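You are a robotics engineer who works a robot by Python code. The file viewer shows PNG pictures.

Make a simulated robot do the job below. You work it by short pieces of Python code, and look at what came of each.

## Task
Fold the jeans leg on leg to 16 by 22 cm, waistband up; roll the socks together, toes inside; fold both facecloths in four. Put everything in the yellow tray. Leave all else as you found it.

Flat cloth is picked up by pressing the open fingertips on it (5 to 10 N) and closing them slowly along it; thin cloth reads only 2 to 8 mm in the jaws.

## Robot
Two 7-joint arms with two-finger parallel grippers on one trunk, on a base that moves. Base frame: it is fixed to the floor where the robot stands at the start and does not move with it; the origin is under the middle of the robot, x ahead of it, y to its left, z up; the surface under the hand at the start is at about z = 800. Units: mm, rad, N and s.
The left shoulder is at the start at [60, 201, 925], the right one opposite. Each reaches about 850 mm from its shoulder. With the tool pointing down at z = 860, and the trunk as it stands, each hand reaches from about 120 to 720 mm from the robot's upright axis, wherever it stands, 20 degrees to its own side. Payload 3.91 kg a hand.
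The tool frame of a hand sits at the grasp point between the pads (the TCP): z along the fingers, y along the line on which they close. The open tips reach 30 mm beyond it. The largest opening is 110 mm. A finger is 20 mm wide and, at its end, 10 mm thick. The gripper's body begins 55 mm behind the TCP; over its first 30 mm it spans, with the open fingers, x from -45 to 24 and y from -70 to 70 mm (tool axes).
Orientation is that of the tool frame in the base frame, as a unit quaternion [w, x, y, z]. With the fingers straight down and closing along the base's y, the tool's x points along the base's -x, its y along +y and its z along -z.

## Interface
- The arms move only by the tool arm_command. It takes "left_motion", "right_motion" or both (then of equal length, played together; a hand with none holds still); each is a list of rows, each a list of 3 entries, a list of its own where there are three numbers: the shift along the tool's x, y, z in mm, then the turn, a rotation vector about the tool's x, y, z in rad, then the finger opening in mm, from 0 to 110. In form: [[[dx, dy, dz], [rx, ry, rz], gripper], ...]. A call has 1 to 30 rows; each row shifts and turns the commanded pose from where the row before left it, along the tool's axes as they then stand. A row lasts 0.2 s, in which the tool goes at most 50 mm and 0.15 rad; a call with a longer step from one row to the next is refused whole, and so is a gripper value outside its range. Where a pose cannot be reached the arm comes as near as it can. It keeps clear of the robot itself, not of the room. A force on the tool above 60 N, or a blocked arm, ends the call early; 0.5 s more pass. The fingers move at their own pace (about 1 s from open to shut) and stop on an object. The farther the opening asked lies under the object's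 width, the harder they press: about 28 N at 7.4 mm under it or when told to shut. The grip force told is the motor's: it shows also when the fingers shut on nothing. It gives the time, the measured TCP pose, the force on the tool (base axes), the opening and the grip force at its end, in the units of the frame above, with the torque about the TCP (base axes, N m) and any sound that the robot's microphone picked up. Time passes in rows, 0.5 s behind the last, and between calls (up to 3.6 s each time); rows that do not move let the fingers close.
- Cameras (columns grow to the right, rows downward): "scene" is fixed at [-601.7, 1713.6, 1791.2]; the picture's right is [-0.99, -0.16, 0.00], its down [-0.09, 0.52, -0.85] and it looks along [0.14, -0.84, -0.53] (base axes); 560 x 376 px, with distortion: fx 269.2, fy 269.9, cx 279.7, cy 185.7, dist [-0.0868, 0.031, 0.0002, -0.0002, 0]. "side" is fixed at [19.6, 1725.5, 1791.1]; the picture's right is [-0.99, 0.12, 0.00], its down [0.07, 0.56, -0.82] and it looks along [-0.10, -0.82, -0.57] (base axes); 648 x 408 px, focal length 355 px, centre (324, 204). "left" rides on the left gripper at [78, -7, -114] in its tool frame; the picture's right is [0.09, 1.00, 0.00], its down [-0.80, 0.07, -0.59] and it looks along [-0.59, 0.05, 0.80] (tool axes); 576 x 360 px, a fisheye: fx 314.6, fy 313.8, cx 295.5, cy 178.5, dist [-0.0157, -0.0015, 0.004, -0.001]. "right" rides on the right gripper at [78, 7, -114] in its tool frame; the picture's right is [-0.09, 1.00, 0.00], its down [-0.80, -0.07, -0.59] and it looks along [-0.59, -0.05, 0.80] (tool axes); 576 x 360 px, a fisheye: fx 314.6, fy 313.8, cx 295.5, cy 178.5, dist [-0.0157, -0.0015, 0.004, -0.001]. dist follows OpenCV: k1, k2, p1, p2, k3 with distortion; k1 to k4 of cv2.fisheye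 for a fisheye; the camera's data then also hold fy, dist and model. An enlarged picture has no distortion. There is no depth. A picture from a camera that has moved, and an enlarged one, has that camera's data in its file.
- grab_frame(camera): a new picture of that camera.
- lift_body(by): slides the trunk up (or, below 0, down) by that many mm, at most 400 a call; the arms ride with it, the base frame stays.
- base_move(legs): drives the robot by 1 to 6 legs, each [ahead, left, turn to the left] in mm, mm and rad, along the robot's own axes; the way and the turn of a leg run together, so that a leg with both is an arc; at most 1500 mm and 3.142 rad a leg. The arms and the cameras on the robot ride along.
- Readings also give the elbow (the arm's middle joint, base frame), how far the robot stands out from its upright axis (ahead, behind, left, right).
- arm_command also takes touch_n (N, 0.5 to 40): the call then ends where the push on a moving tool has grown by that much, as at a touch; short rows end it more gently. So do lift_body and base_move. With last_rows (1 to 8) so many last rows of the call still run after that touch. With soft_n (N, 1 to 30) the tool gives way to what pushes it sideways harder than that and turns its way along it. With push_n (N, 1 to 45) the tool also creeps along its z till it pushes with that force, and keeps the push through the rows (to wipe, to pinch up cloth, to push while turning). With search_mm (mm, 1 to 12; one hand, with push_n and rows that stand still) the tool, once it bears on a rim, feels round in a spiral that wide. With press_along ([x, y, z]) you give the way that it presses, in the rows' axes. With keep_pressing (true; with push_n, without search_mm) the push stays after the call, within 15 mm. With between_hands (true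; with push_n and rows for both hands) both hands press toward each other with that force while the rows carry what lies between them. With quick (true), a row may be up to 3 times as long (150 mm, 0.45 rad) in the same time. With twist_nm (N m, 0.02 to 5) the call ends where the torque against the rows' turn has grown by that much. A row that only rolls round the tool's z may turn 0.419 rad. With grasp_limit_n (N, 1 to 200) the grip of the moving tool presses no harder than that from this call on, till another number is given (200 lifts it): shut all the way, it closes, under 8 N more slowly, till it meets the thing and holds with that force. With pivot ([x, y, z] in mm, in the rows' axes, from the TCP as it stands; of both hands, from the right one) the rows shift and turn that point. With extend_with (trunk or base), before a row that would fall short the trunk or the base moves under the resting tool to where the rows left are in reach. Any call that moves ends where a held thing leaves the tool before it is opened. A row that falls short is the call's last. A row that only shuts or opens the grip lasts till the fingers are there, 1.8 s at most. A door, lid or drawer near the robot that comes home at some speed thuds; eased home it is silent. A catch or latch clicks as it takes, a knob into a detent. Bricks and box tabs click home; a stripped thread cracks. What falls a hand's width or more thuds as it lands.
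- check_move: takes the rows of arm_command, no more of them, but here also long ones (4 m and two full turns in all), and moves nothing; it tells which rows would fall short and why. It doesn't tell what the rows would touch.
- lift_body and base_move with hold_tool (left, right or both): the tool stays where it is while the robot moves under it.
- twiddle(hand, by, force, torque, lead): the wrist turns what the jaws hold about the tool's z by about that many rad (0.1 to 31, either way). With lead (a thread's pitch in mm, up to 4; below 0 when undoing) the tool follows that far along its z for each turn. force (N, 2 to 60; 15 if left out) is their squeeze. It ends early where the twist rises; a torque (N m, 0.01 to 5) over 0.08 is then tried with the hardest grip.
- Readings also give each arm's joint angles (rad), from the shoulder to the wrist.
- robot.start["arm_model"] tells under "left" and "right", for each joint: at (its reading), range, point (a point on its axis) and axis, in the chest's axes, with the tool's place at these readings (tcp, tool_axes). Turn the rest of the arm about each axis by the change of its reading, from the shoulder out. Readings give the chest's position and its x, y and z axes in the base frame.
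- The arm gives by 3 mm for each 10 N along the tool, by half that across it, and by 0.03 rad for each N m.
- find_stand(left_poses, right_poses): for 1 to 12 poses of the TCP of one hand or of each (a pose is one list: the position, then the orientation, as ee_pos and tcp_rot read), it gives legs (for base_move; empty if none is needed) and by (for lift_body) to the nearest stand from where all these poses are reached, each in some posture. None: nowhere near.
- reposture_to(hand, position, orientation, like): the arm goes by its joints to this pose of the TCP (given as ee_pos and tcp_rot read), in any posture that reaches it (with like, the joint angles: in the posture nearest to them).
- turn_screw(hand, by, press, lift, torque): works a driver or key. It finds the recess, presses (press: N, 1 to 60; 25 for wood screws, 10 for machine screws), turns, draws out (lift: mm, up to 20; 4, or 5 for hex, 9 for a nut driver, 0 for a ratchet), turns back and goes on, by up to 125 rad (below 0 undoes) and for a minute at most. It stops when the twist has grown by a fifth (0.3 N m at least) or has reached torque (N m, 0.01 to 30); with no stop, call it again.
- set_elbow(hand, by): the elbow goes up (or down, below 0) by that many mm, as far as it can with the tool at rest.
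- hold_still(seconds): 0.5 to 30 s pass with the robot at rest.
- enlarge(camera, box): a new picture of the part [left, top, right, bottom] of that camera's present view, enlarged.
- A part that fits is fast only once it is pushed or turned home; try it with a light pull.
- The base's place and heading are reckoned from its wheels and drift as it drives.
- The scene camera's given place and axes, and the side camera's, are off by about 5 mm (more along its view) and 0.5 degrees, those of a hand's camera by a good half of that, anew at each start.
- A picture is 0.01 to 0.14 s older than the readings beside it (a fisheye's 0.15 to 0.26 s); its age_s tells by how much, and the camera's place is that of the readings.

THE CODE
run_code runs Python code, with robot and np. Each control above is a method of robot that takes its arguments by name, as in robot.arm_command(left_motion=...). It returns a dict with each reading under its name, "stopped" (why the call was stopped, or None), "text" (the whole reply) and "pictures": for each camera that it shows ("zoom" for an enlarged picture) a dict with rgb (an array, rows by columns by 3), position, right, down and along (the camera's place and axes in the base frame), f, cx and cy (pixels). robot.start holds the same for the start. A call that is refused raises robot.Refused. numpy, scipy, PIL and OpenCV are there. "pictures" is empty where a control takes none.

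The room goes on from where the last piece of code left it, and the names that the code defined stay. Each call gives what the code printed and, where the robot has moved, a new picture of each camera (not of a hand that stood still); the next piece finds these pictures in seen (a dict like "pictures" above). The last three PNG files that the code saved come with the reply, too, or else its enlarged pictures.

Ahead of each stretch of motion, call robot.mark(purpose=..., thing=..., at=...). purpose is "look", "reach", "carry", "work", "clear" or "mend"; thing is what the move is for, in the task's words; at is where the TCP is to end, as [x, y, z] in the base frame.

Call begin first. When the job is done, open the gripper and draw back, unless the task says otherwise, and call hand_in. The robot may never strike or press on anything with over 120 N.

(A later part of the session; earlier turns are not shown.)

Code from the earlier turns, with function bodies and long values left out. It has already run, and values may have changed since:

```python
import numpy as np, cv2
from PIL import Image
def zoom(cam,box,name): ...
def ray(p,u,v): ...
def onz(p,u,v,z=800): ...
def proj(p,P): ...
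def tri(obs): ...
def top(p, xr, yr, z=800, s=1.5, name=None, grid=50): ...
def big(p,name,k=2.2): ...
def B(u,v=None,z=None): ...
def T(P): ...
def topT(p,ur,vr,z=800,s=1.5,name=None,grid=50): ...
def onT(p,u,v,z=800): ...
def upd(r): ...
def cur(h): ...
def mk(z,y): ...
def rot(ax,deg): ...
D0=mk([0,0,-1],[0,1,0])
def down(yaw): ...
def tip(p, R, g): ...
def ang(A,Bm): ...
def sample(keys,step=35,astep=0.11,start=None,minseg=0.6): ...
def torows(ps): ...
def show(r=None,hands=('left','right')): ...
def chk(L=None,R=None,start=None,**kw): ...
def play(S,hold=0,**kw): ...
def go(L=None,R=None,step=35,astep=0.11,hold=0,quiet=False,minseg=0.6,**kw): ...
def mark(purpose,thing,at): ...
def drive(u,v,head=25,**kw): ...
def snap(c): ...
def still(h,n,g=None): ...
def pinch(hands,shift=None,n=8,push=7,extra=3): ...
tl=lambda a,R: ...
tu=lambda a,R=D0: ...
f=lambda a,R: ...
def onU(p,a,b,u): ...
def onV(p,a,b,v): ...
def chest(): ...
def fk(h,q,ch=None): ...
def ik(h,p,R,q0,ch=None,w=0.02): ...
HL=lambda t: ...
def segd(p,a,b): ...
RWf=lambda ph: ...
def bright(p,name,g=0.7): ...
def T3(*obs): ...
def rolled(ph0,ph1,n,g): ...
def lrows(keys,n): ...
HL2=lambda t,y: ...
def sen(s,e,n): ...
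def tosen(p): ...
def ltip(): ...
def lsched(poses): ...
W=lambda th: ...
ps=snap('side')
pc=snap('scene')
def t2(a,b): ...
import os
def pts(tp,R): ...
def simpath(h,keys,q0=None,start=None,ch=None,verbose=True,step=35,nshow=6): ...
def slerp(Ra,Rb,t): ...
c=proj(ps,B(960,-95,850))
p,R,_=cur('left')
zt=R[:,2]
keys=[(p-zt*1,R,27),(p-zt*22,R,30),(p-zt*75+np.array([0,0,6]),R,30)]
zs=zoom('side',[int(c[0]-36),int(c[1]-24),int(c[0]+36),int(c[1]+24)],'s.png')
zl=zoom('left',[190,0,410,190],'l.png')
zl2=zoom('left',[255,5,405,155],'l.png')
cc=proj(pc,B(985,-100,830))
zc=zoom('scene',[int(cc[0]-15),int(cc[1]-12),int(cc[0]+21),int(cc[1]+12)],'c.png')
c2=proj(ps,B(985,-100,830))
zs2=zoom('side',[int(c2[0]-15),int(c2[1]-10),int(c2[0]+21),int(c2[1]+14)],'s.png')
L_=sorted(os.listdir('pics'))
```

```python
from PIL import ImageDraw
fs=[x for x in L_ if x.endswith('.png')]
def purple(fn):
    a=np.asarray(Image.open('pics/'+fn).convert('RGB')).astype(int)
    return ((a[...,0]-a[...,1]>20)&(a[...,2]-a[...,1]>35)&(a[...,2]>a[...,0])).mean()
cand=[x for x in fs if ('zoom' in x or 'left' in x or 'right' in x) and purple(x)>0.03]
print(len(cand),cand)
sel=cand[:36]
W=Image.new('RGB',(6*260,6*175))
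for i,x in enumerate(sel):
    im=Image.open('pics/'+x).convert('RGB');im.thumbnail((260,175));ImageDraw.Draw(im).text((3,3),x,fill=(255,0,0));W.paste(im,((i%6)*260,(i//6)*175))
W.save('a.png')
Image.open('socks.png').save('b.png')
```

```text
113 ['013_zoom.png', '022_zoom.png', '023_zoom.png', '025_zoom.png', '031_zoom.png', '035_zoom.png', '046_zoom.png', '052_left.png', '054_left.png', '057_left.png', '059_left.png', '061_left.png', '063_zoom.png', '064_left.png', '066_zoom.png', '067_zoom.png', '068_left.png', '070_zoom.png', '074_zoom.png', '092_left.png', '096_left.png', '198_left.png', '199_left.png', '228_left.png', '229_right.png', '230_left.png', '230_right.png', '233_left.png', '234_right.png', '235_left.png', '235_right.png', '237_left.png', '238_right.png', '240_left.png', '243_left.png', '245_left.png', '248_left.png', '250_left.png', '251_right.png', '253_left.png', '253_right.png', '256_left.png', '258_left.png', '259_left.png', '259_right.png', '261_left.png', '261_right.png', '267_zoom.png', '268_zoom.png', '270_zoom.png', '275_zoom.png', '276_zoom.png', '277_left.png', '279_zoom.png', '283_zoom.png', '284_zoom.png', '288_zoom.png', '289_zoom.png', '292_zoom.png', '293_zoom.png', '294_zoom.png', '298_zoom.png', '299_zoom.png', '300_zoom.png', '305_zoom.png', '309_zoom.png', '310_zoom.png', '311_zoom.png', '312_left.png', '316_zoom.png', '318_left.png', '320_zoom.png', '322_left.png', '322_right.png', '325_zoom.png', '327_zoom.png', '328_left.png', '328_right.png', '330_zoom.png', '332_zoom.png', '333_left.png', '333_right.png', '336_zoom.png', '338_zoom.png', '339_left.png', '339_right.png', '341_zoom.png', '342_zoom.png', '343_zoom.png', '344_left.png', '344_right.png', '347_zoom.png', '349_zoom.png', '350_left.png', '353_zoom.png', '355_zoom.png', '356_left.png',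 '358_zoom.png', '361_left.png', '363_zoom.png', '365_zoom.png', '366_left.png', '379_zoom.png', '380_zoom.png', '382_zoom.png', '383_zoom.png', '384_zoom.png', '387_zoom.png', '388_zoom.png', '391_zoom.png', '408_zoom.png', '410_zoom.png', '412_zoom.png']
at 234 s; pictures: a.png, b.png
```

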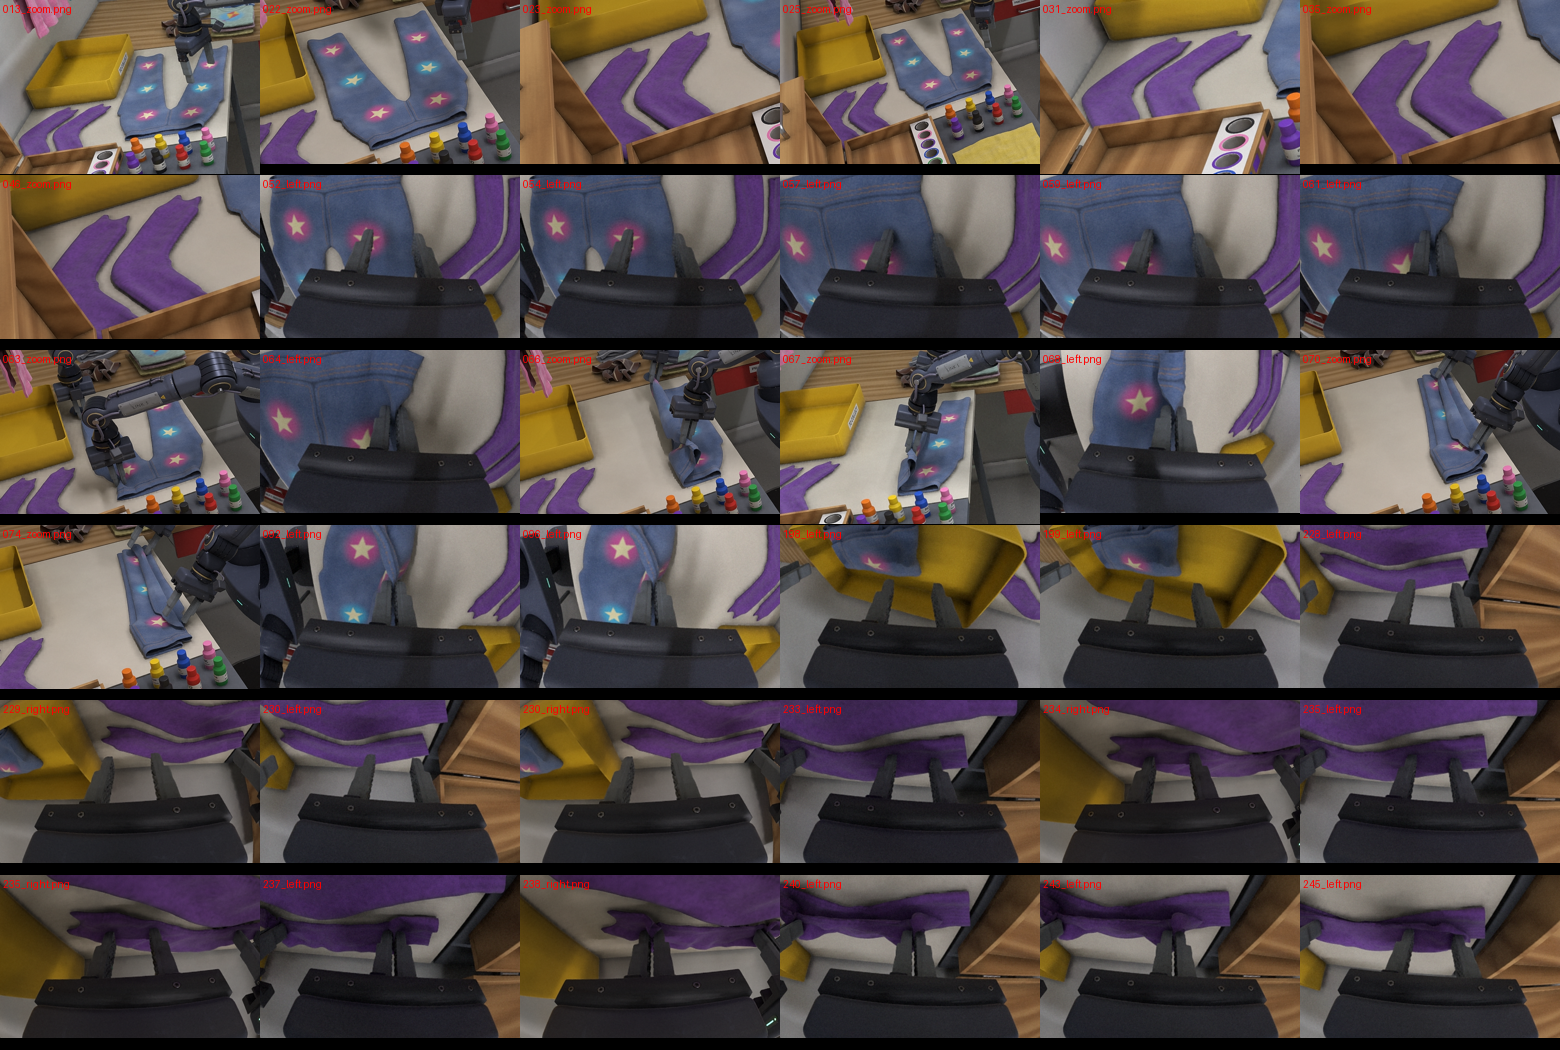

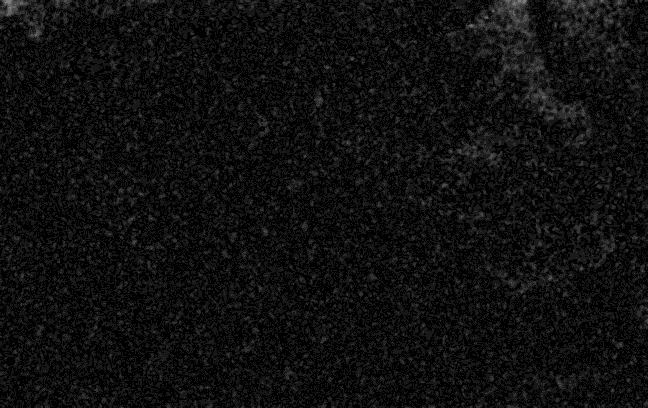

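```python
sel=[x for x in cand if 'zoom' in x and 265<int(x[:3])<370]
print(len(sel))
W=Image.new('RGB',(6*270,6*200))
for i,x in enumerate(sel[:36]):
    im=Image.open('pics/'+x).convert('RGB');im.thumbnail((270,200));im=Image.fromarray((255*(np.asarray(im)/255.)**0.7).astype(np.uint8));ImageDraw.Draw(im).text((3,3),x,fill=(255,0,0));W.paste(im,((i%6)*270,(i//6)*200))
W.save('a.png')
```

```text
38
at 234 s; pictures: a.png
```

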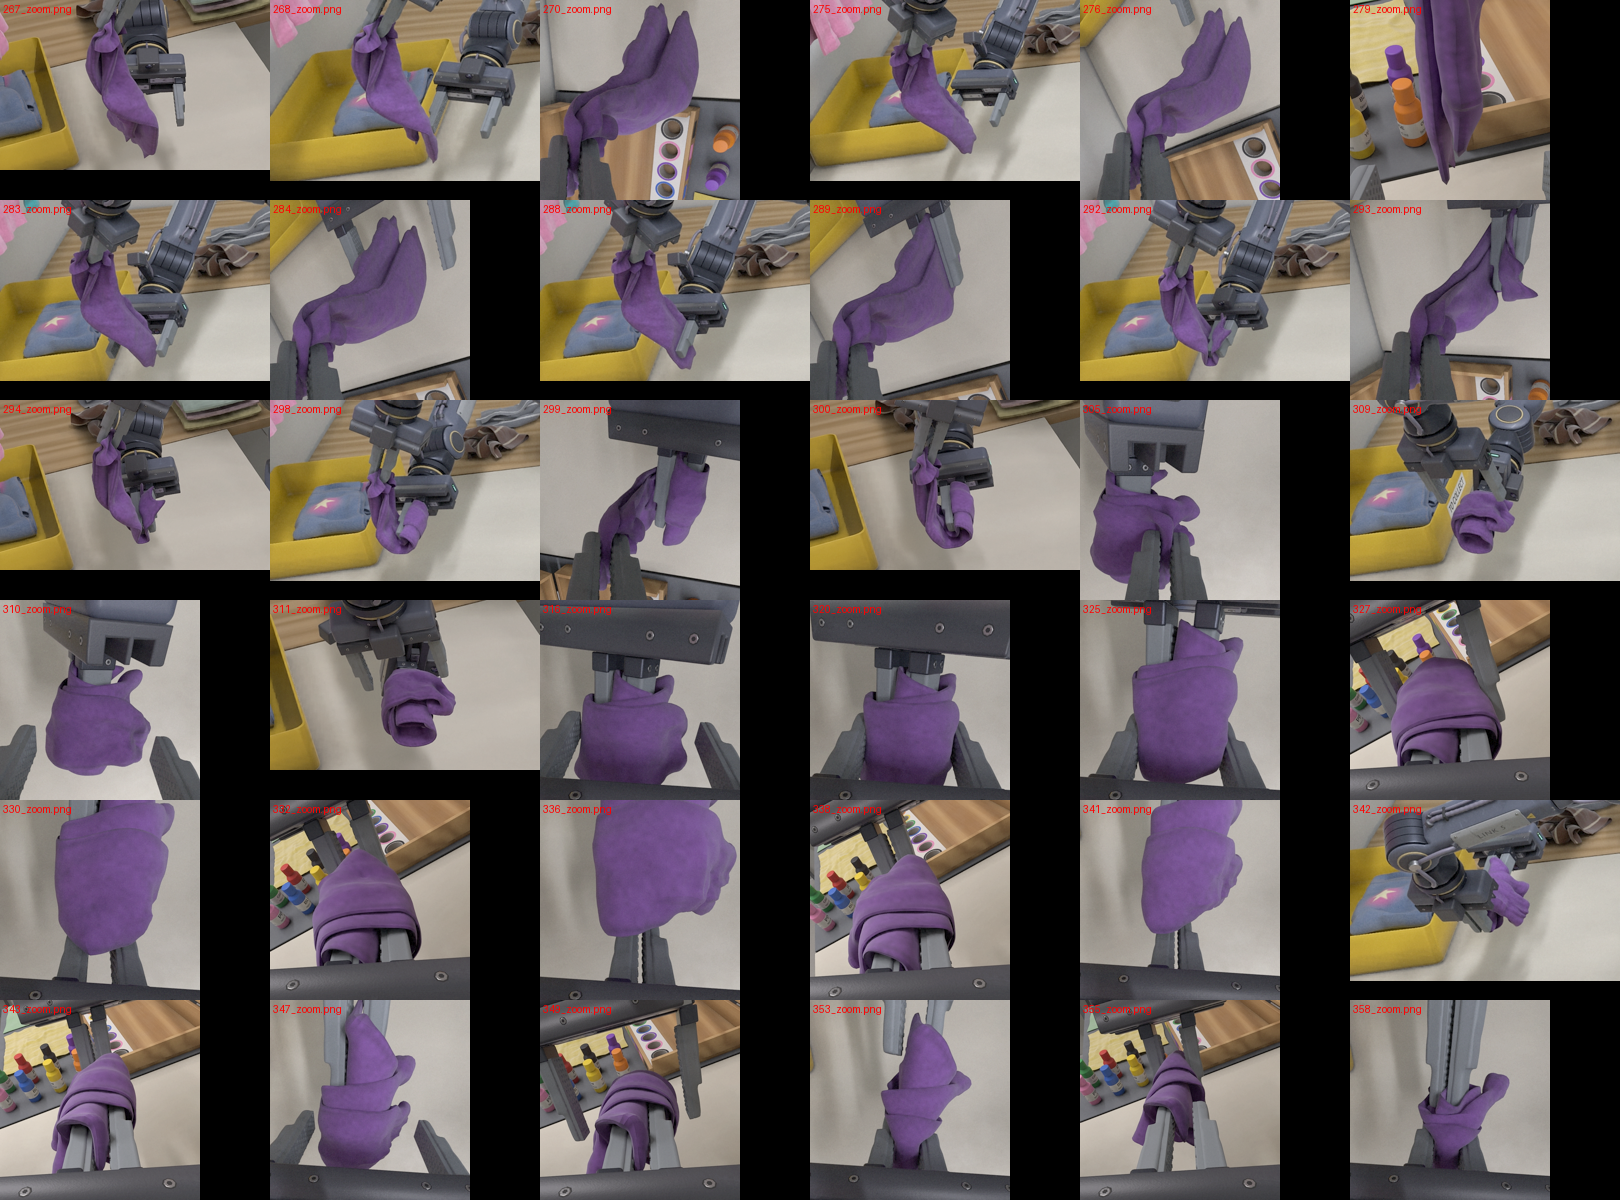

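```python
p,R,g=cur('left')
for sgn in (1,-1):
    P=p+30*R[:,2]+sgn*R[:,1]*(g/2+5);print(P,proj(zs,B(P)),proj(zs2,B(P)))
for n,(x,y) in {'j1':(350,60),'j2':(365,88),'j3':(430,115),'j4':(500,138),'j5':(570,163)}.items(): print(n,onT(zl,x,y,812).round(0))
def RH_(head,tilt):
    h=np.array([np.cos(np.radians(head)),np.sin(np.radians(head)),0]);s,c_=np.sin(np.radians(tilt)),np.cos(np.radians(tilt))
    z=h*s+np.array([0,0,-c_]);x=h*c_+np.array([0,0,s]);return np.array([x,np.cross(z,x),z]).T
RK=RH_(78,45)
kR=[tip((700,-240,950),slerp(D0,RH_(55,50),.6),60),tip((830,-195,935),RH_(62,52),75),tip((935,-170,875),RK,80)]
o=simpath('right',kR+[tip((952,-140,825),RK,80),tip((968,-82,822),RH_(70,47),0)],nshow=10)
for k in kR: print(pts(k[0]+30*k[1][:,2],k[1]))
```

```text
[ 915.6 -111.4  872.6] [408.2 134.8] [498.5 -38.3]
[ 944.3 -115.3  900.2] [327.4 104.5] [346.3 -95.4]
j1 [ 973. -165.  812.]
j2 [ 967. -159.  812.]
j3 [ 946. -158.  812.]
j4 [ 926. -157.  812.]
j5 [ 907. -156.  812.]
0 [1.14, 0.63, 1.93, 1.95, -0.79, 1.75, 0.94] 0.0 0.0 elbow [ 378. -538. 1119.] wrist [ 561. -292. 1174.]
2 [1.12, 0.62, 1.85, 1.88, -0.73, 1.7, 1.05] 0.0 0.0 elbow [ 380. -537. 1120.] wrist [ 585. -308. 1175.]
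4 [1.1, 0.63, 1.77, 1.8, -0.68, 1.65, 1.18] 0.0 0.0 elbow [ 385. -536. 1120.] wrist [ 608. -324. 1174.]
6 [1.07, 0.64, 1.7, 1.74, -0.64, 1.59, 1.31] 0.0 0.0 elbow [ 392. -535. 1118.] wrist [ 629. -339. 1170.]
8 [1.04, 0.66, 1.63, 1.68, -0.6, 1.51, 1.44] 0.0 0.0 elbow [ 399. -534. 1114.] wrist [ 648. -352. 1163.]
10 [1.01, 0.67, 1.57, 1.64, -0.56, 1.43, 1.58] 0.0 0.0 elbow [ 407. -534. 1111.] wrist [ 664. -362. 1155.]
12 [0.98, 0.69, 1.51, 1.6, -0.53, 1.33, 1.73] 0.0 0.0 elbow [ 415. -532. 1108.] wrist [ 678. -370. 1146.]
14 [0.94, 0.71, 1.45, 1.57, -0.5, 1.23, 1.88] 0.0 0.0 elbow [ 425. -531. 1102.] wrist [ 693. -375. 1134.]
16 [0.9, 0.74, 1.39, 1.55, -0.48, 1.1, 2.03] 0.0 0.0 elbow [ 437. -529. 1096.] wrist [ 707. -374. 1118.]
18 [0.84, 0.77, 1.31, 1.52, -0.47, 0.96, 2.19] 0.0 0.0 elbow [ 452. -524. 1090.] wrist [ 723. -368. 1099.]
20 [0.75, 0.82, 1.21, 1.45, -0.48, 0.85, 2.33] 0.0 0.0 elbow [ 477. -513. 1081.] wrist [ 748. -358. 1080.]
22 [0.49, 1.04, 1.13, 1.02, -0.55, 1.13, 2.15] 0.0 0.0 elbow [ 551. -463. 1038.] wrist [ 840. -347. 1064.]
24 [0.27, 1.24, 1.07, 0.59, -0.6, 1.35, 1.95] 0.0 0.0 elbow [ 603. -394.  998.] wrist [ 906. -327. 1028.]
26 [0.22, 1.33, 1.04, 0.58, -0.62, 1.21, 2.0] 0.0 0.0 elbow [ 615. -370.  977.] wrist [ 914. -282.  987.]
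27 [0.18, 1.33, 1.02, 0.63, -0.64, 1.08, 2.12] 0.0 0.0 elbow [ 618. -357.  978.] wrist [ 909. -244.  982.]
{'cam': [655.0, -260.0, 1107.0], 'c1': [751.0, -251.0, 1050.0], 'c2': [774.0, -306.0, 1015.0], 'c3': [619.0, -285.0, 1015.0], 'wrist': [681.0, -371.0, 1144.0]}
{'cam': [793.0, -250.0, 1085.0], 'c1': [867.0, -274.0, 1006.0], 'c2': [847.0, -311.0, 952.0], 'c3': [744.0, -208.0, 1006.0], 'wrist': [743.0, -359.0, 1080.0]}
{'cam': [918.0, -214.0, 1032.0], 'c1': [995.0, -227.0, 952.0], 'c2': [984.0, -274.0, 903.0], 'c3': [858.0, -198.0, 952.0], 'wrist': [900.0, -333.0, 1041.0]}
at 234 s; pictures: none, as the robot has not moved
```

```python
RLp=rot('z',-22)@tl(25,D0)
pL,RLc,_=cur('left')
kL=[tip((745,20,950),slerp(RLc,RLp,.7),30),tip((715,70,950),slerp(RLc,RLp,.92),40),tip((700,90,950),RLp,45)]
S=sample({'left':kL,'right':kR})
for (p,R,g),(p2,R2,g2) in list(zip(S['left'],S['right']))[::3]:
    t=p+30*R[:,2];t2_=p2+30*R2[:,2];a=pts(t,R);b=pts(t2_,R2)
    d=min(np.linalg.norm(np.array(x)-np.array(y)) for x in list(a.values())+[t] for y in list(b.values())+[t2_])
    print(t.round(0),a['cam'],a['c1'],a['wrist'],round(d))
o=simpath('left',kL)
mark('reach','socks',kR[-1][0])
r=go(L=kL,R=kR)
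pr=snap('right');bright(pr,'a.png',0.6)
zr=zoom('right',[170,0,410,210],'r.png');bright(zr,'r.png',0.5)
c=proj(snap('left'),B(960,-110,825));print(c)
zl3=zoom('left',[int(c[0]-60),int(c[1]-45),int(c[0]+60),int(c[1]+45)],'l.png');bright(zl3,'l.png',0.5)
```

```text
[ 930. -113.  886.] [840.0, -218.0, 975.0] [822.0, -146.0, 892.0] [767.0, -159.0, 1050.0] 174
[871. -76. 910.] [758.0, -164.0, 991.0] [758.0, -79.0, 919.0] [707.0, -98.0, 1077.0] 136
[819. -42. 930.] [690.0, -107.0, 1006.0] [711.0, -16.0, 945.0] [660.0, -43.0, 1103.0] 136
[778. -12. 944.] [638.0, -50.0, 1019.0] [681.0, 40.0, 970.0] [630.0, 5.0, 1125.0] 167
[749.  15. 950.] [606.0, 5.0, 1029.0] [671.0, 86.0, 989.0] [617.0, 45.0, 1142.0] 207
[734.  37. 950.] [593.0, 46.0, 1034.0] [670.0, 117.0, 998.0] [613.0, 73.0, 1149.0] 228
[723.  57. 950.] [587.0, 79.0, 1038.0] [673.0, 141.0, 1005.0] [613.0, 94.0, 1154.0] 239
[712.  74. 950.] [582.0, 109.0, 1043.0] [674.0, 161.0, 1012.0] [612.0, 112.0, 1159.0] 265
[700.  90. 950.] [575.0, 133.0, 1048.0] [673.0, 177.0, 1017.0] [608.0, 127.0, 1163.0] 328
0 [-0.71, 1.06, -0.28, 1.03, -0.86, 0.84, 2.56] 0.0 0.0 elbow [ 518.    2. 1147.] wrist [ 767. -159. 1050.]
3 [-0.73, 0.8, -0.25, 1.39, -0.96, 0.71, 2.34] 0.0 0.0 elbow [ 475.   56. 1202.] wrist [ 710. -107. 1078.]
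6 [-0.67, 0.57, -0.16, 1.61, -0.97, 0.66, 2.01] 0.0 0.0 elbow [ 439.  117. 1231.] wrist [ 666.  -55. 1103.]
9 [-0.55, 0.39, -0.04, 1.75, -0.87, 0.65, 1.56] 0.0 0.0 elbow [ 406.  171. 1242.] wrist [ 636.   -4. 1125.]
12 [-0.39, 0.25, 0.06, 1.83, -0.68, 0.68, 1.03] 0.0 0.0 elbow [ 375.  209. 1244.] wrist [ 619.   44. 1142.]
15 [-0.24, 0.17, 0.12, 1.84, -0.49, 0.76, 0.48] 0.0 0.0 elbow [ 351.  228. 1243.] wrist [ 614.   87. 1153.]
18 [-0.14, 0.09, 0.12, 1.85, -0.36, 0.88, -0.01] 0.0 0.0 elbow [ 327.  238. 1243.] wrist [ 608.  127. 1163.]
t 239.6 stopped None
  left tip [700.4  90.8 949.8] z [0.39, -0.16, -0.91] y [0.37, 0.93, 0.0] F [ 0.4 -0.5 -0.2] w 44.8 gf 0.1 elbow [ 325.4  241.1 1243. ] q [-0.16, 0.09, 0.11, 1.85, -0.36, 0.87, 0.0]
  right tip [ 934.8 -168.1  875.2] z [0.14, 0.69, -0.71] y [0.98, -0.2, 0.0] F [-0.2 -0.6  0.2] w 80.5 gf 0.0 elbow [ 596.1 -399.3 1011. ] q [0.29, 1.2, 1.05, 0.63, -0.57, 1.35, 1.96]
[227.5 186.3]
at 240 s; pictures: scene, right, left, side, a.png, r.png, l.png
```

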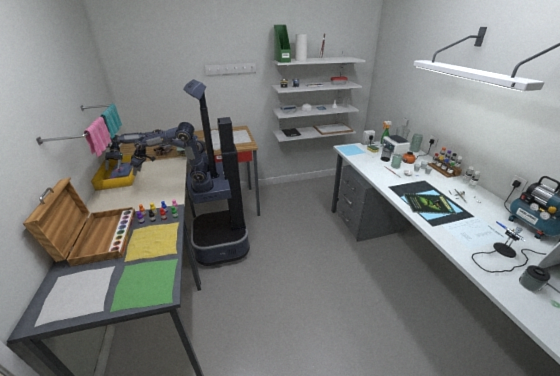

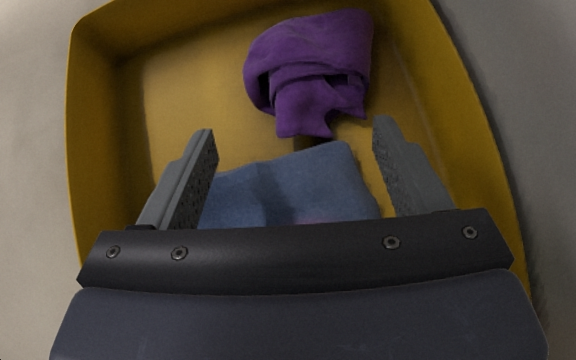

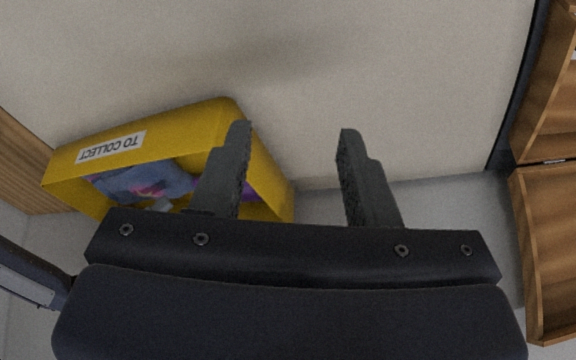

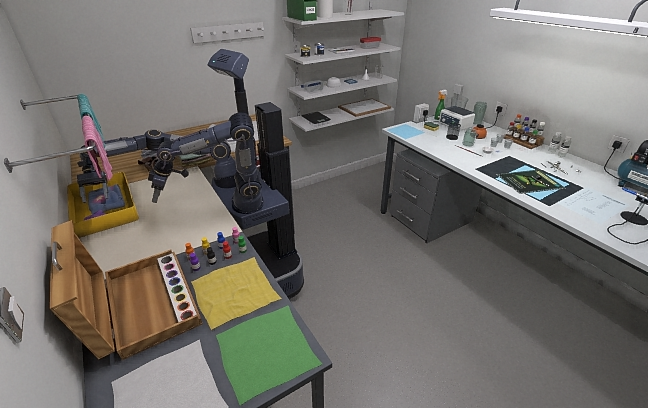

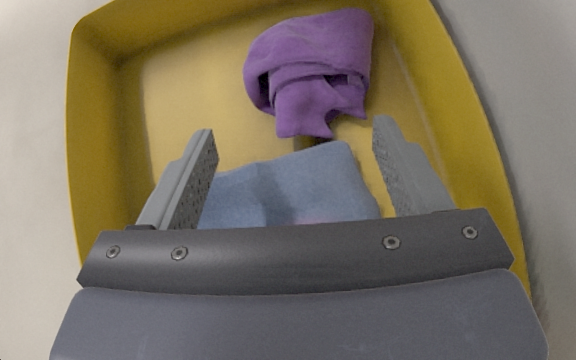

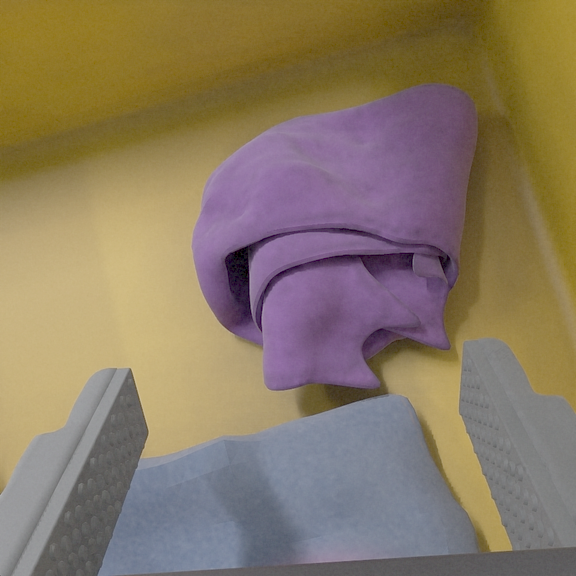

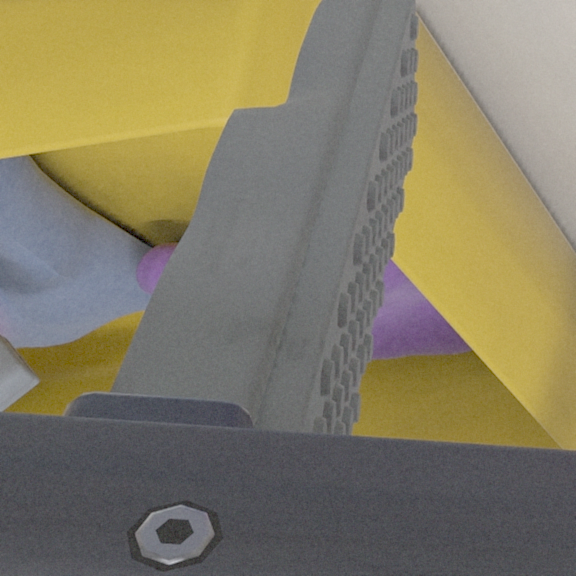

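```python
zr2=zoom('right',[235,0,390,155],'r.png');bright(zr2,'r.png',0.6)
for n,a,b in [('pt1',(195,78),(449,349)),('pt2',(283,76),(380,388)),('pt3',(195,150),(418,322)),('corner',(442,210),(268,388)),('Abit',(142,203),(443,277)),('jeans corner',(280,42),(400,396)),('far left',(82,390),(455,88)),('far fold',(122,225),(458,262)),('M near',(408,275),(254,320))]:
    print(n,T3((zl2,*a),(zr,*b)))
# lips: search height along right-camera ray so that it falls on the edge in the left picture
for n,b in [('Mlip1',(290,265)),('Mlip2',(350,254)),('Olip1',(290,231)),('Olip2',(380,236))]:
    print(n,[(z,onT(zr,*b,z).round(0).tolist(),proj(zl2,B(onT(zr,*b,z))).round(0).tolist()) for z in (820,828,836,844)])
print('wall foot',onT(zr,250,98,804),onT(zr,470,45,804),onT(zr,540,230,804))
```

```text
pt1 ([990.0, -150.0, 811.0], [1.4, 1.4])
pt2 ([961.0, -159.0, 820.0], [1.7, 1.7])
pt3 ([980.0, -141.0, 822.0], [0.9, 0.9])
corner ([923.0, -148.0, 823.0], [2.3, 2.3])
Abit ([992.0, -128.0, 825.0], [1.4, 1.4])
jeans corner ([968.0, -162.0, 813.0], [2.0, 2.0])
far left ([1018.0, -66.0, 825.0], [3.3, 3.3])
far fold ([999.0, -123.0, 825.0], [2.7, 2.7])
M near ([926.0, -130.0, 825.0], [3.7, 3.7])
Mlip1 [(820, [943.0, -108.0, 820.0], [330.0, 362.0]), (828, [943.0, -112.0, 828.0], [309.0, 361.0]), (836, [942.0, -116.0, 836.0], [287.0, 359.0]), (844, [942.0, -120.0, 844.0], [262.0, 358.0])]
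Mlip2 [(820, [965.0, -110.0, 820.0], [250.0, 314.0]), (828, [964.0, -114.0, 828.0], [231.0, 313.0]), (836, [963.0, -118.0, 836.0], [209.0, 312.0]), (844, [961.0, -122.0, 844.0], [186.0, 311.0])]
Olip1 [(820, [947.0, -95.0, 820.0], [311.0, 408.0]), (828, [946.0, -99.0, 828.0], [291.0, 407.0]), (836, [946.0, -104.0, 836.0], [269.0, 405.0]), (844, [945.0, -108.0, 844.0], [246.0, 404.0])]
Olip2 [(820, [977.0, -106.0, 820.0], [208.0, 309.0]), (828, [976.0, -110.0, 828.0], [189.0, 308.0]), (836, [974.0, -114.0, 836.0], [169.0, 307.0]), (844, [972.0, -119.0, 844.0], [147.0, 306.0])]
wall foot [947.2 -25.3 804. ] [1038.   -30.3  804. ] [1039.3 -113.9  804. ]
at 240 s; pictures: r.png
```

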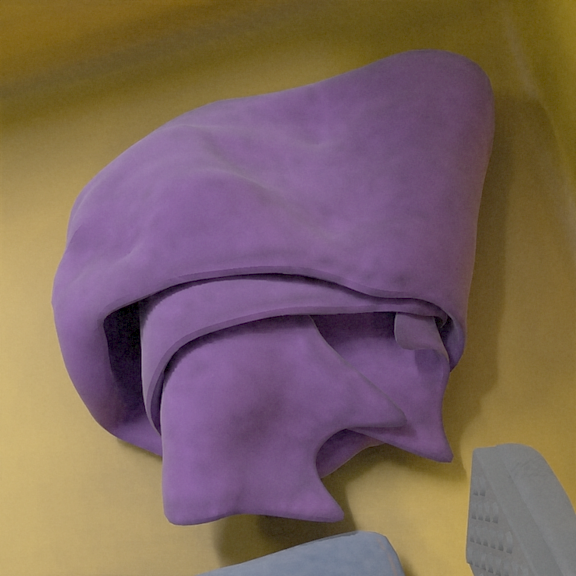

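```python
RK=RH_(78,44)
keys=[tip((953,-148,838),RK,77),tip((957,-139,818),RK,76),tip((957,-138,819),RK,40),tip((957,-137,822),RK,0)]
mark('work','socks',keys[-1][0])
r=go(R=keys[:2],step=[20,10],touch_n=5)
zr3=zoom('right',[190,10,410,215],'a.png');bright(zr3,'a.png',0.6)
```

```text
t 242.7 stopped None
  right tip [ 957.  -139.1  818.9] z [0.15, 0.68, -0.71] y [0.98, -0.21, -0.0] F [-0.2 -1.  -0.2] w 77.5 gf 0.0 elbow [ 615.7 -364.3  978. ] q [0.21, 1.33, 1.0, 0.5, -0.58, 1.31, 1.9]
at 243 s; pictures: scene, right, side, a.png
```

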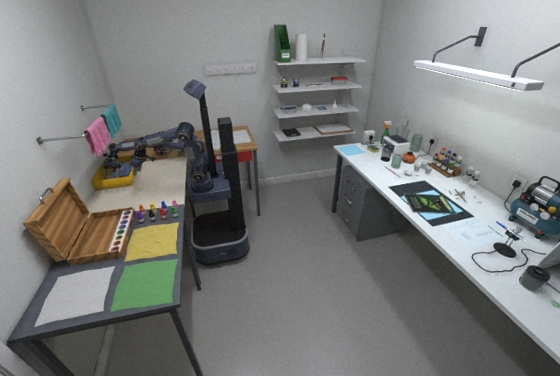

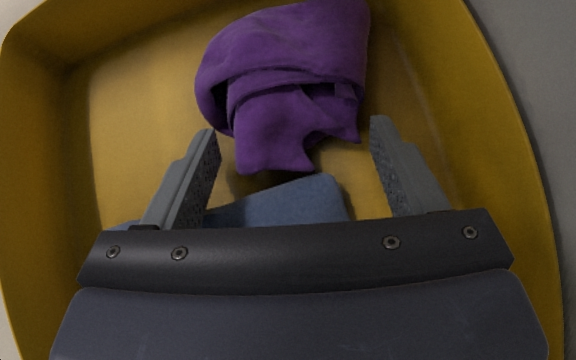

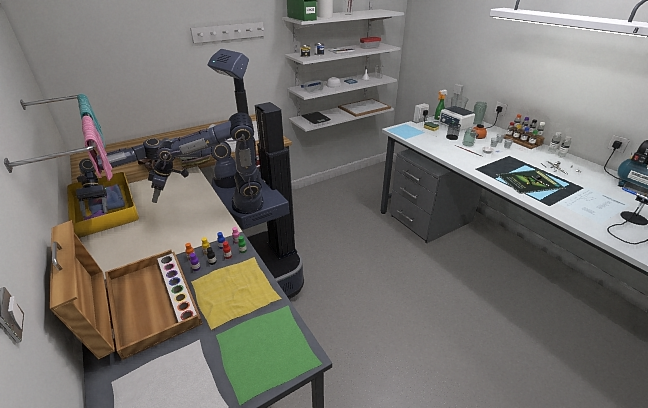

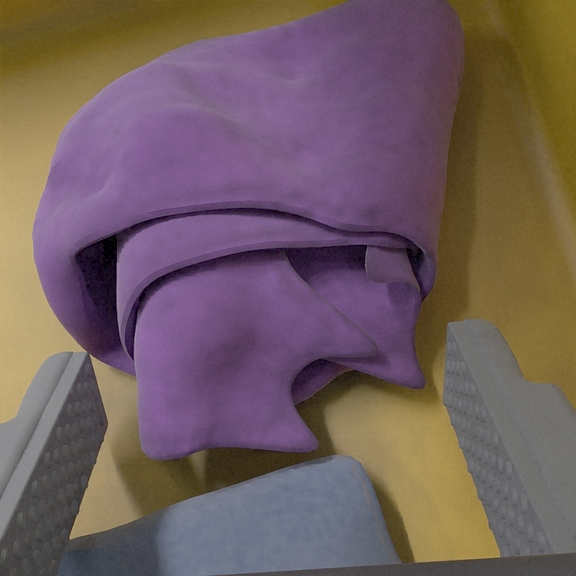

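```python
r=go(R=[tip((957,-139,819),RK,45),tip((957,-138,822),RK,0)],minseg=3,hold=1)
zr3=zoom('right',[190,10,410,215],'a.png');bright(zr3,'a.png',0.6)
c2=proj(ps,B(965,-100,830));zs2=zoom('side',[int(c2[0]-15),int(c2[1]-12),int(c2[0]+21),int(c2[1]+12)],'s.png');bright(zs2,'s.png',0.6)
```

```text
t 245.1 stopped None
  right tip [ 957.6 -137.6  821.9] z [0.14, 0.68, -0.72] y [0.98, -0.21, 0.0] F [-0.3 -1.4  0.2] w 5.2 gf 25.6 elbow [ 616.5 -360.3  981. ] q [0.19, 1.32, 0.99, 0.49, -0.58, 1.32, 1.91]
at 245 s; pictures: scene, right, side, a.png, s.png
```

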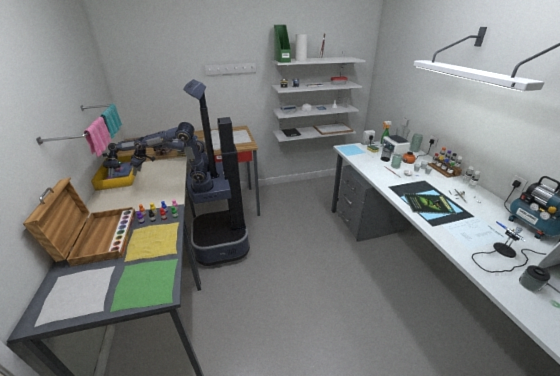

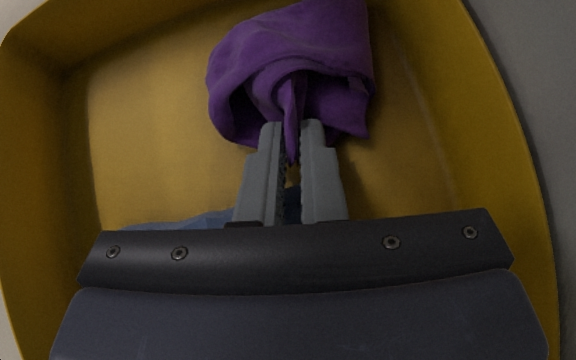

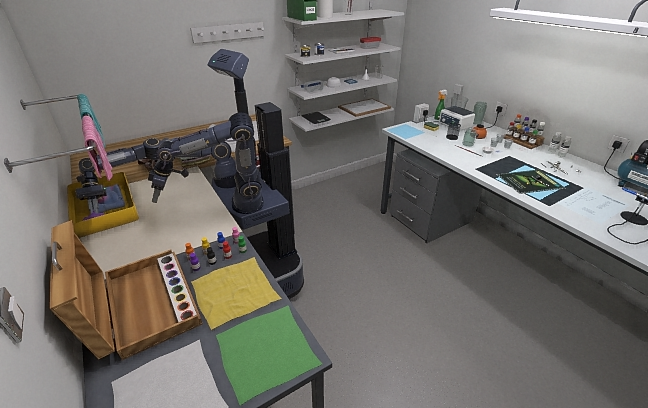

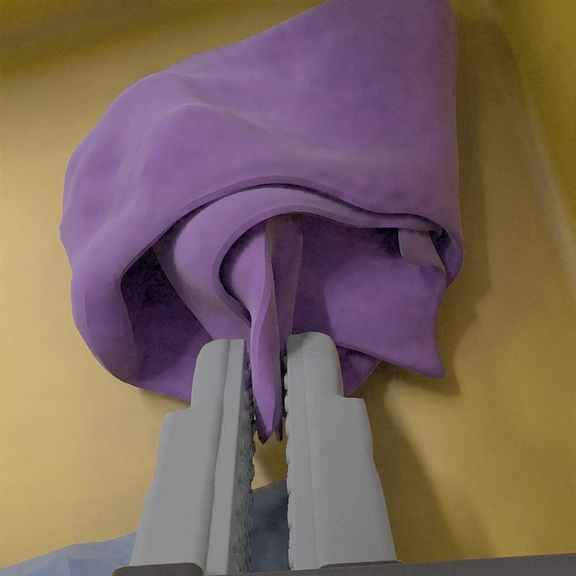

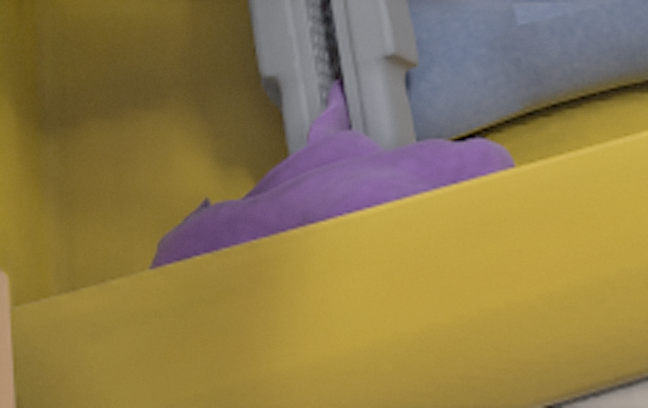

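```python
RK2=RH_(75,45)
keys=[tip((966,-92,824),RK2,0)]
mark('work','socks',keys[-1][0])
r=go(R=keys,step=8,touch_n=4)
zr3=zoom('right',[190,10,410,215],'a.png');bright(zr3,'a.png',0.6)
zs2=zoom('side',[int(c2[0]-15),int(c2[1]-12),int(c2[0]+21),int(c2[1]+12)],'s.png');bright(zs2,'s.png',0.6)
```

```text
t 247.5 stopped None
  right tip [966.2 -92.1 823.9] z [0.19, 0.69, -0.7] y [0.97, -0.26, 0.0] F [-0.1 -1.3 -0.1] w 5.2 gf 26.0 elbow [ 620.9 -341.4  977. ] q [0.14, 1.35, 1.03, 0.5, -0.63, 1.22, 2.01]
at 248 s; pictures: scene, right, side, a.png, s.png
```

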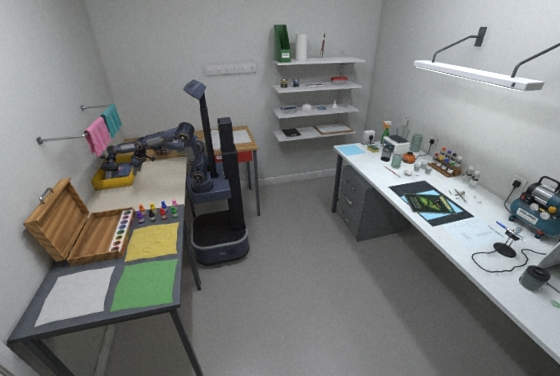

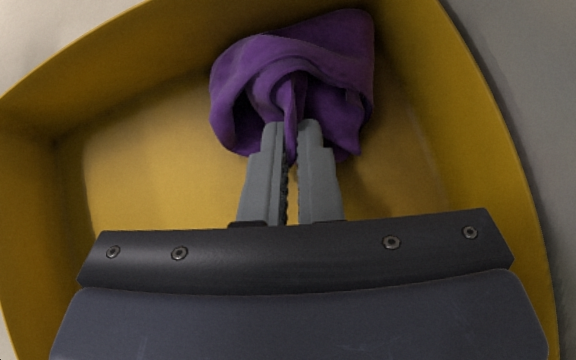

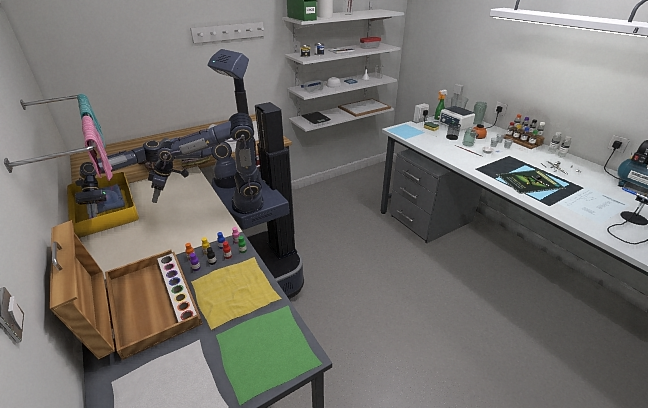

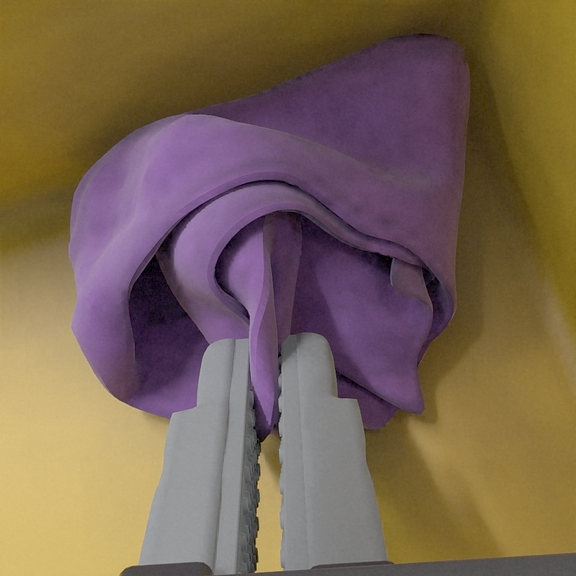

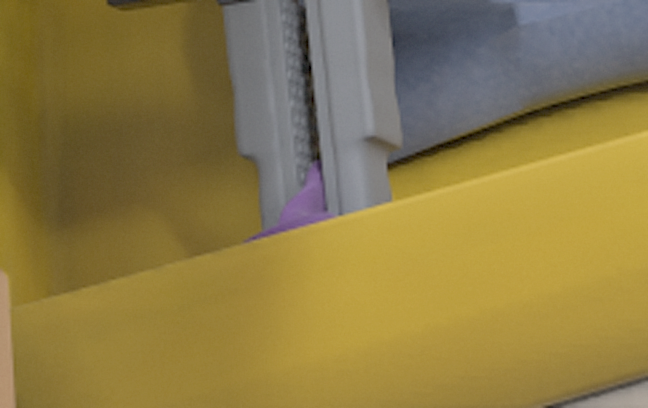

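```python
RK3=RH_(68,45)
keys=[tip((976,-72,819),RK3,0)]
print(pts((976,-72,819),RK3))
mark('work','socks',keys[-1][0])
r=go(R=keys,step=6,touch_n=4)
zr3=zoom('right',[190,10,410,215],'a.png');bright(zr3,'a.png',0.6)
```

```text
{'cam': [952.0, -113.0, 976.0], 'c1': [1025.0, -138.0, 896.0], 'c2': [1006.0, -183.0, 847.0], 'c3': [895.0, -86.0, 896.0], 'wrist': [914.0, -226.0, 985.0]}
t 249.1 stopped None
  right tip [975.3 -72.7 819.1] z [0.26, 0.66, -0.71] y [0.93, -0.37, -0.0] F [-0.2 -1.4  0.4] w 5.0 gf 25.4 elbow [ 620. -341.  983.] q [0.13, 1.34, 0.98, 0.6, -0.65, 1.07, 2.16]
at 249 s; pictures: scene, right, side, a.png
```

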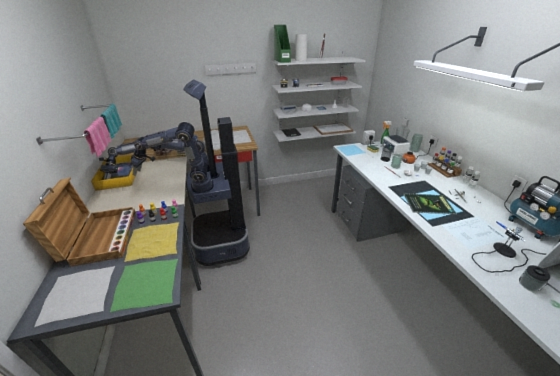

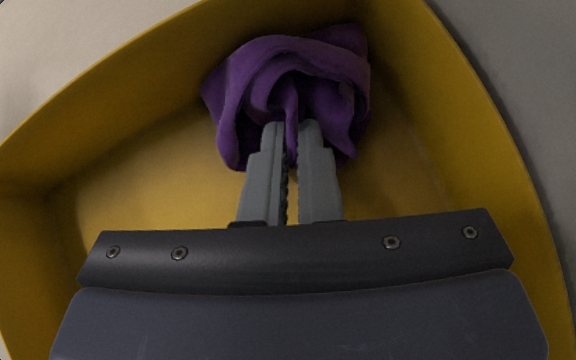

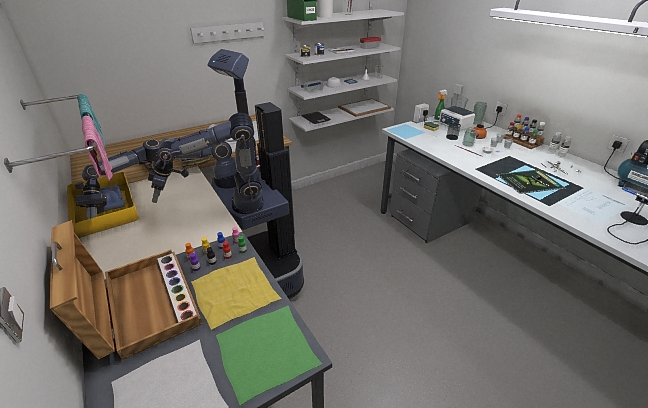

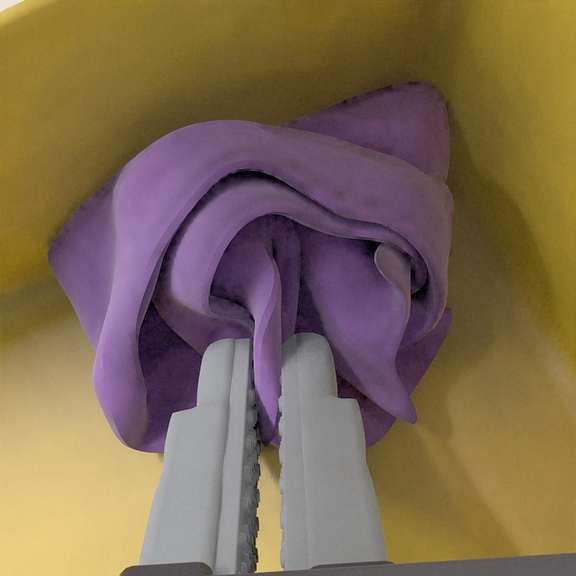

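```python
p,R,_=cur('right');zt=R[:,2]
keys=[(p+np.array([0,1,0]),R,20),(p-zt*18+np.array([0,-4,-3]),R,22),(p-zt*55,R,22)]
mark('clear','socks',keys[-1][0])
r=go(R=keys,step=[6,9,15],minseg=1.5)
zr3=zoom('right',[190,0,410,190],'a.png');bright(zr3,'a.png',0.6)
c2=proj(ps,B(965,-80,840));zs2=zoom('side',[int(c2[0]-15),int(c2[1]-12),int(c2[0]+21),int(c2[1]+12)],'s.png');bright(zs2,'s.png',0.6)
```

```text
t 256.2 stopped None
  right tip [ 960.7 -108.1  857.6] z [0.26, 0.66, -0.71] y [0.93, -0.37, -0.0] F [ 0.2 -1.2  0.2] w 20.2 gf 0.0 elbow [ 606.1 -373.1 1010. ] q [0.21, 1.23, 0.99, 0.7, -0.61, 1.11, 2.18]
at 256 s; pictures: scene, right, side, a.png, s.png
```

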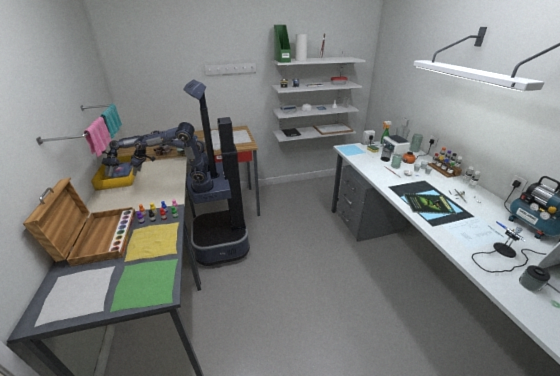

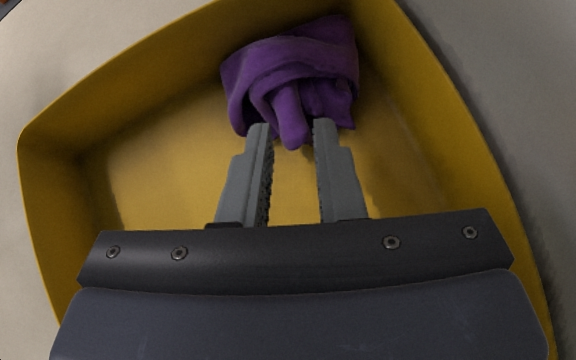

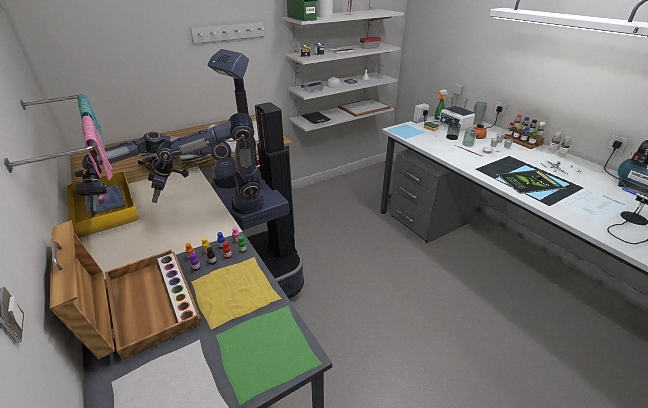

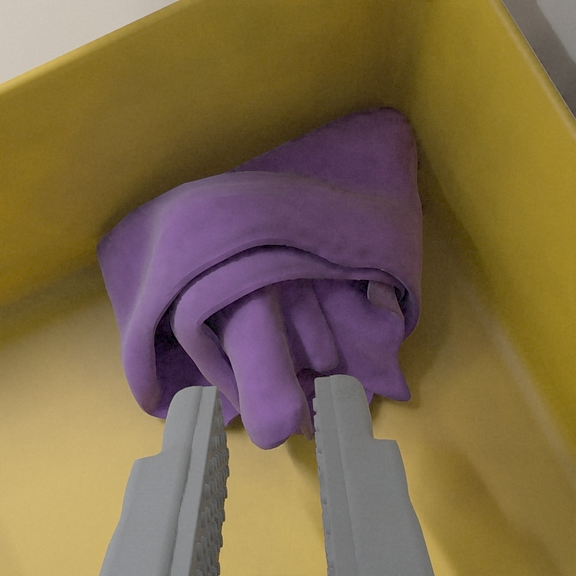

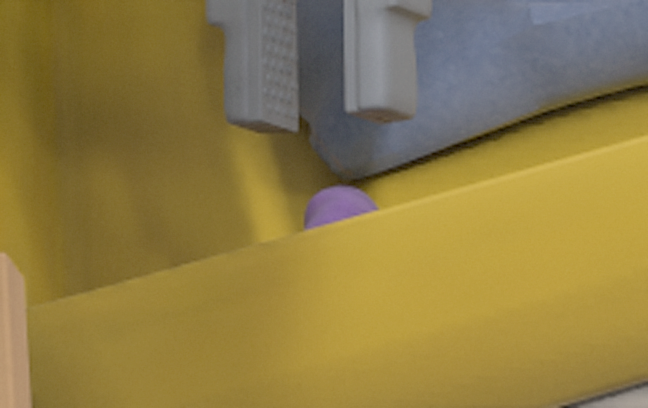

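```python
zrA=zr3
kL=[tip((800,5,940),rot('z',-14)@tl(38,D0),40),tip((900,-50,915),rot('z',-6)@tl(42,D0),38),tip((955,-62,888),rot('z',-4)@tl(38,D0),36)]
RK4=RH_(72,52)
p,R,_=cur('right')
kR=[tip((950,-140,870),slerp(R,RK4,.5),26),tip((945,-160,876),RK4,32),tip((943,-168,878),RK4,34)]
S=sample({'left':kL,'right':kR})
for (p,R,g) in S['left'][::2]+S['left'][-1:]:
    t=p+30*R[:,2];print(t.round(0),pts(t,R))
print(pts((943,-168,878),RK4))
mark('reach','socks',kL[-1][0])
r=go(L=kL,R=kR)
zr3=zoom('right',[190,0,410,170],'a.png');bright(zr3,'a.png',0.55)
zl3=zoom('left',[170,0,430,220],'l.png');bright(zl3,'l.png',0.55)
```

```text
[700.  91. 950.] {'cam': [575.0, 133.0, 1047.0], 'c1': [673.0, 177.0, 1017.0], 'c2': [731.0, 154.0, 1046.0], 'c3': [621.0, 47.0, 1016.0], 'wrist': [608.0, 128.0, 1163.0]}
[752.  42. 946.] {'cam': [614.0, 78.0, 1027.0], 'c1': [711.0, 128.0, 1006.0], 'c2': [767.0, 110.0, 1042.0], 'c3': [668.0, -6.0, 1005.0], 'wrist': [633.0, 78.0, 1145.0]}
[807.   0. 939.] {'cam': [659.0, 28.0, 1003.0], 'c1': [754.0, 85.0, 991.0], 'c2': [807.0, 72.0, 1033.0], 'c3': [721.0, -52.0, 991.0], 'wrist': [666.0, 34.0, 1123.0]}
[865. -36. 925.] {'cam': [713.0, -20.0, 984.0], 'c1': [803.0, 44.0, 974.0], 'c2': [855.0, 36.0, 1019.0], 'c3': [782.0, -94.0, 974.0], 'wrist': [714.0, -13.0, 1104.0]}
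[925. -57. 904.] {'cam': [773.0, -50.0, 964.0], 'c1': [858.0, 19.0, 953.0], 'c2': [911.0, 15.0, 998.0], 'c3': [846.0, -120.0, 953.0], 'wrist': [774.0, -43.0, 1084.0]}
[955. -62. 888.] {'cam': [805.0, -59.0, 953.0], 'c1': [889.0, 13.0, 940.0], 'c2': [943.0, 9.0, 983.0], 'c3': [879.0, -127.0, 940.0], 'wrist': [811.0, -52.0, 1073.0]}
{'cam': [916.0, -228.0, 1028.0], 'c1': [993.0, -239.0, 949.0], 'c2': [980.0, -280.0, 895.0], 'c3': [860.0, -196.0, 949.0], 'wrist': [886.0, -344.0, 1023.0]}
t 258.8 stopped None
  left tip [954.8 -64.3 888. ] z [0.62, -0.04, -0.79] y [0.07, 1.0, -0.0] F [ 0.4 -0.6 -0.3] w 35.8 gf 0.1 elbow [ 544.9   99.  1150. ] q [-0.4, 0.93, 0.02, 1.04, -0.76, 0.75, 0.68]
  right tip [ 942.9 -168.3  878.1] z [0.24, 0.74, -0.62] y [0.95, -0.31, 0.0] F [-0.2 -1.   0.3] w 35.2 gf 0.1 elbow [ 584.4 -429.2 1002. ] q [0.39, 1.19, 1.12, 0.78, -0.54, 1.17, 2.03]
at 259 s; pictures: scene, right, left, side, a.png, l.png
```

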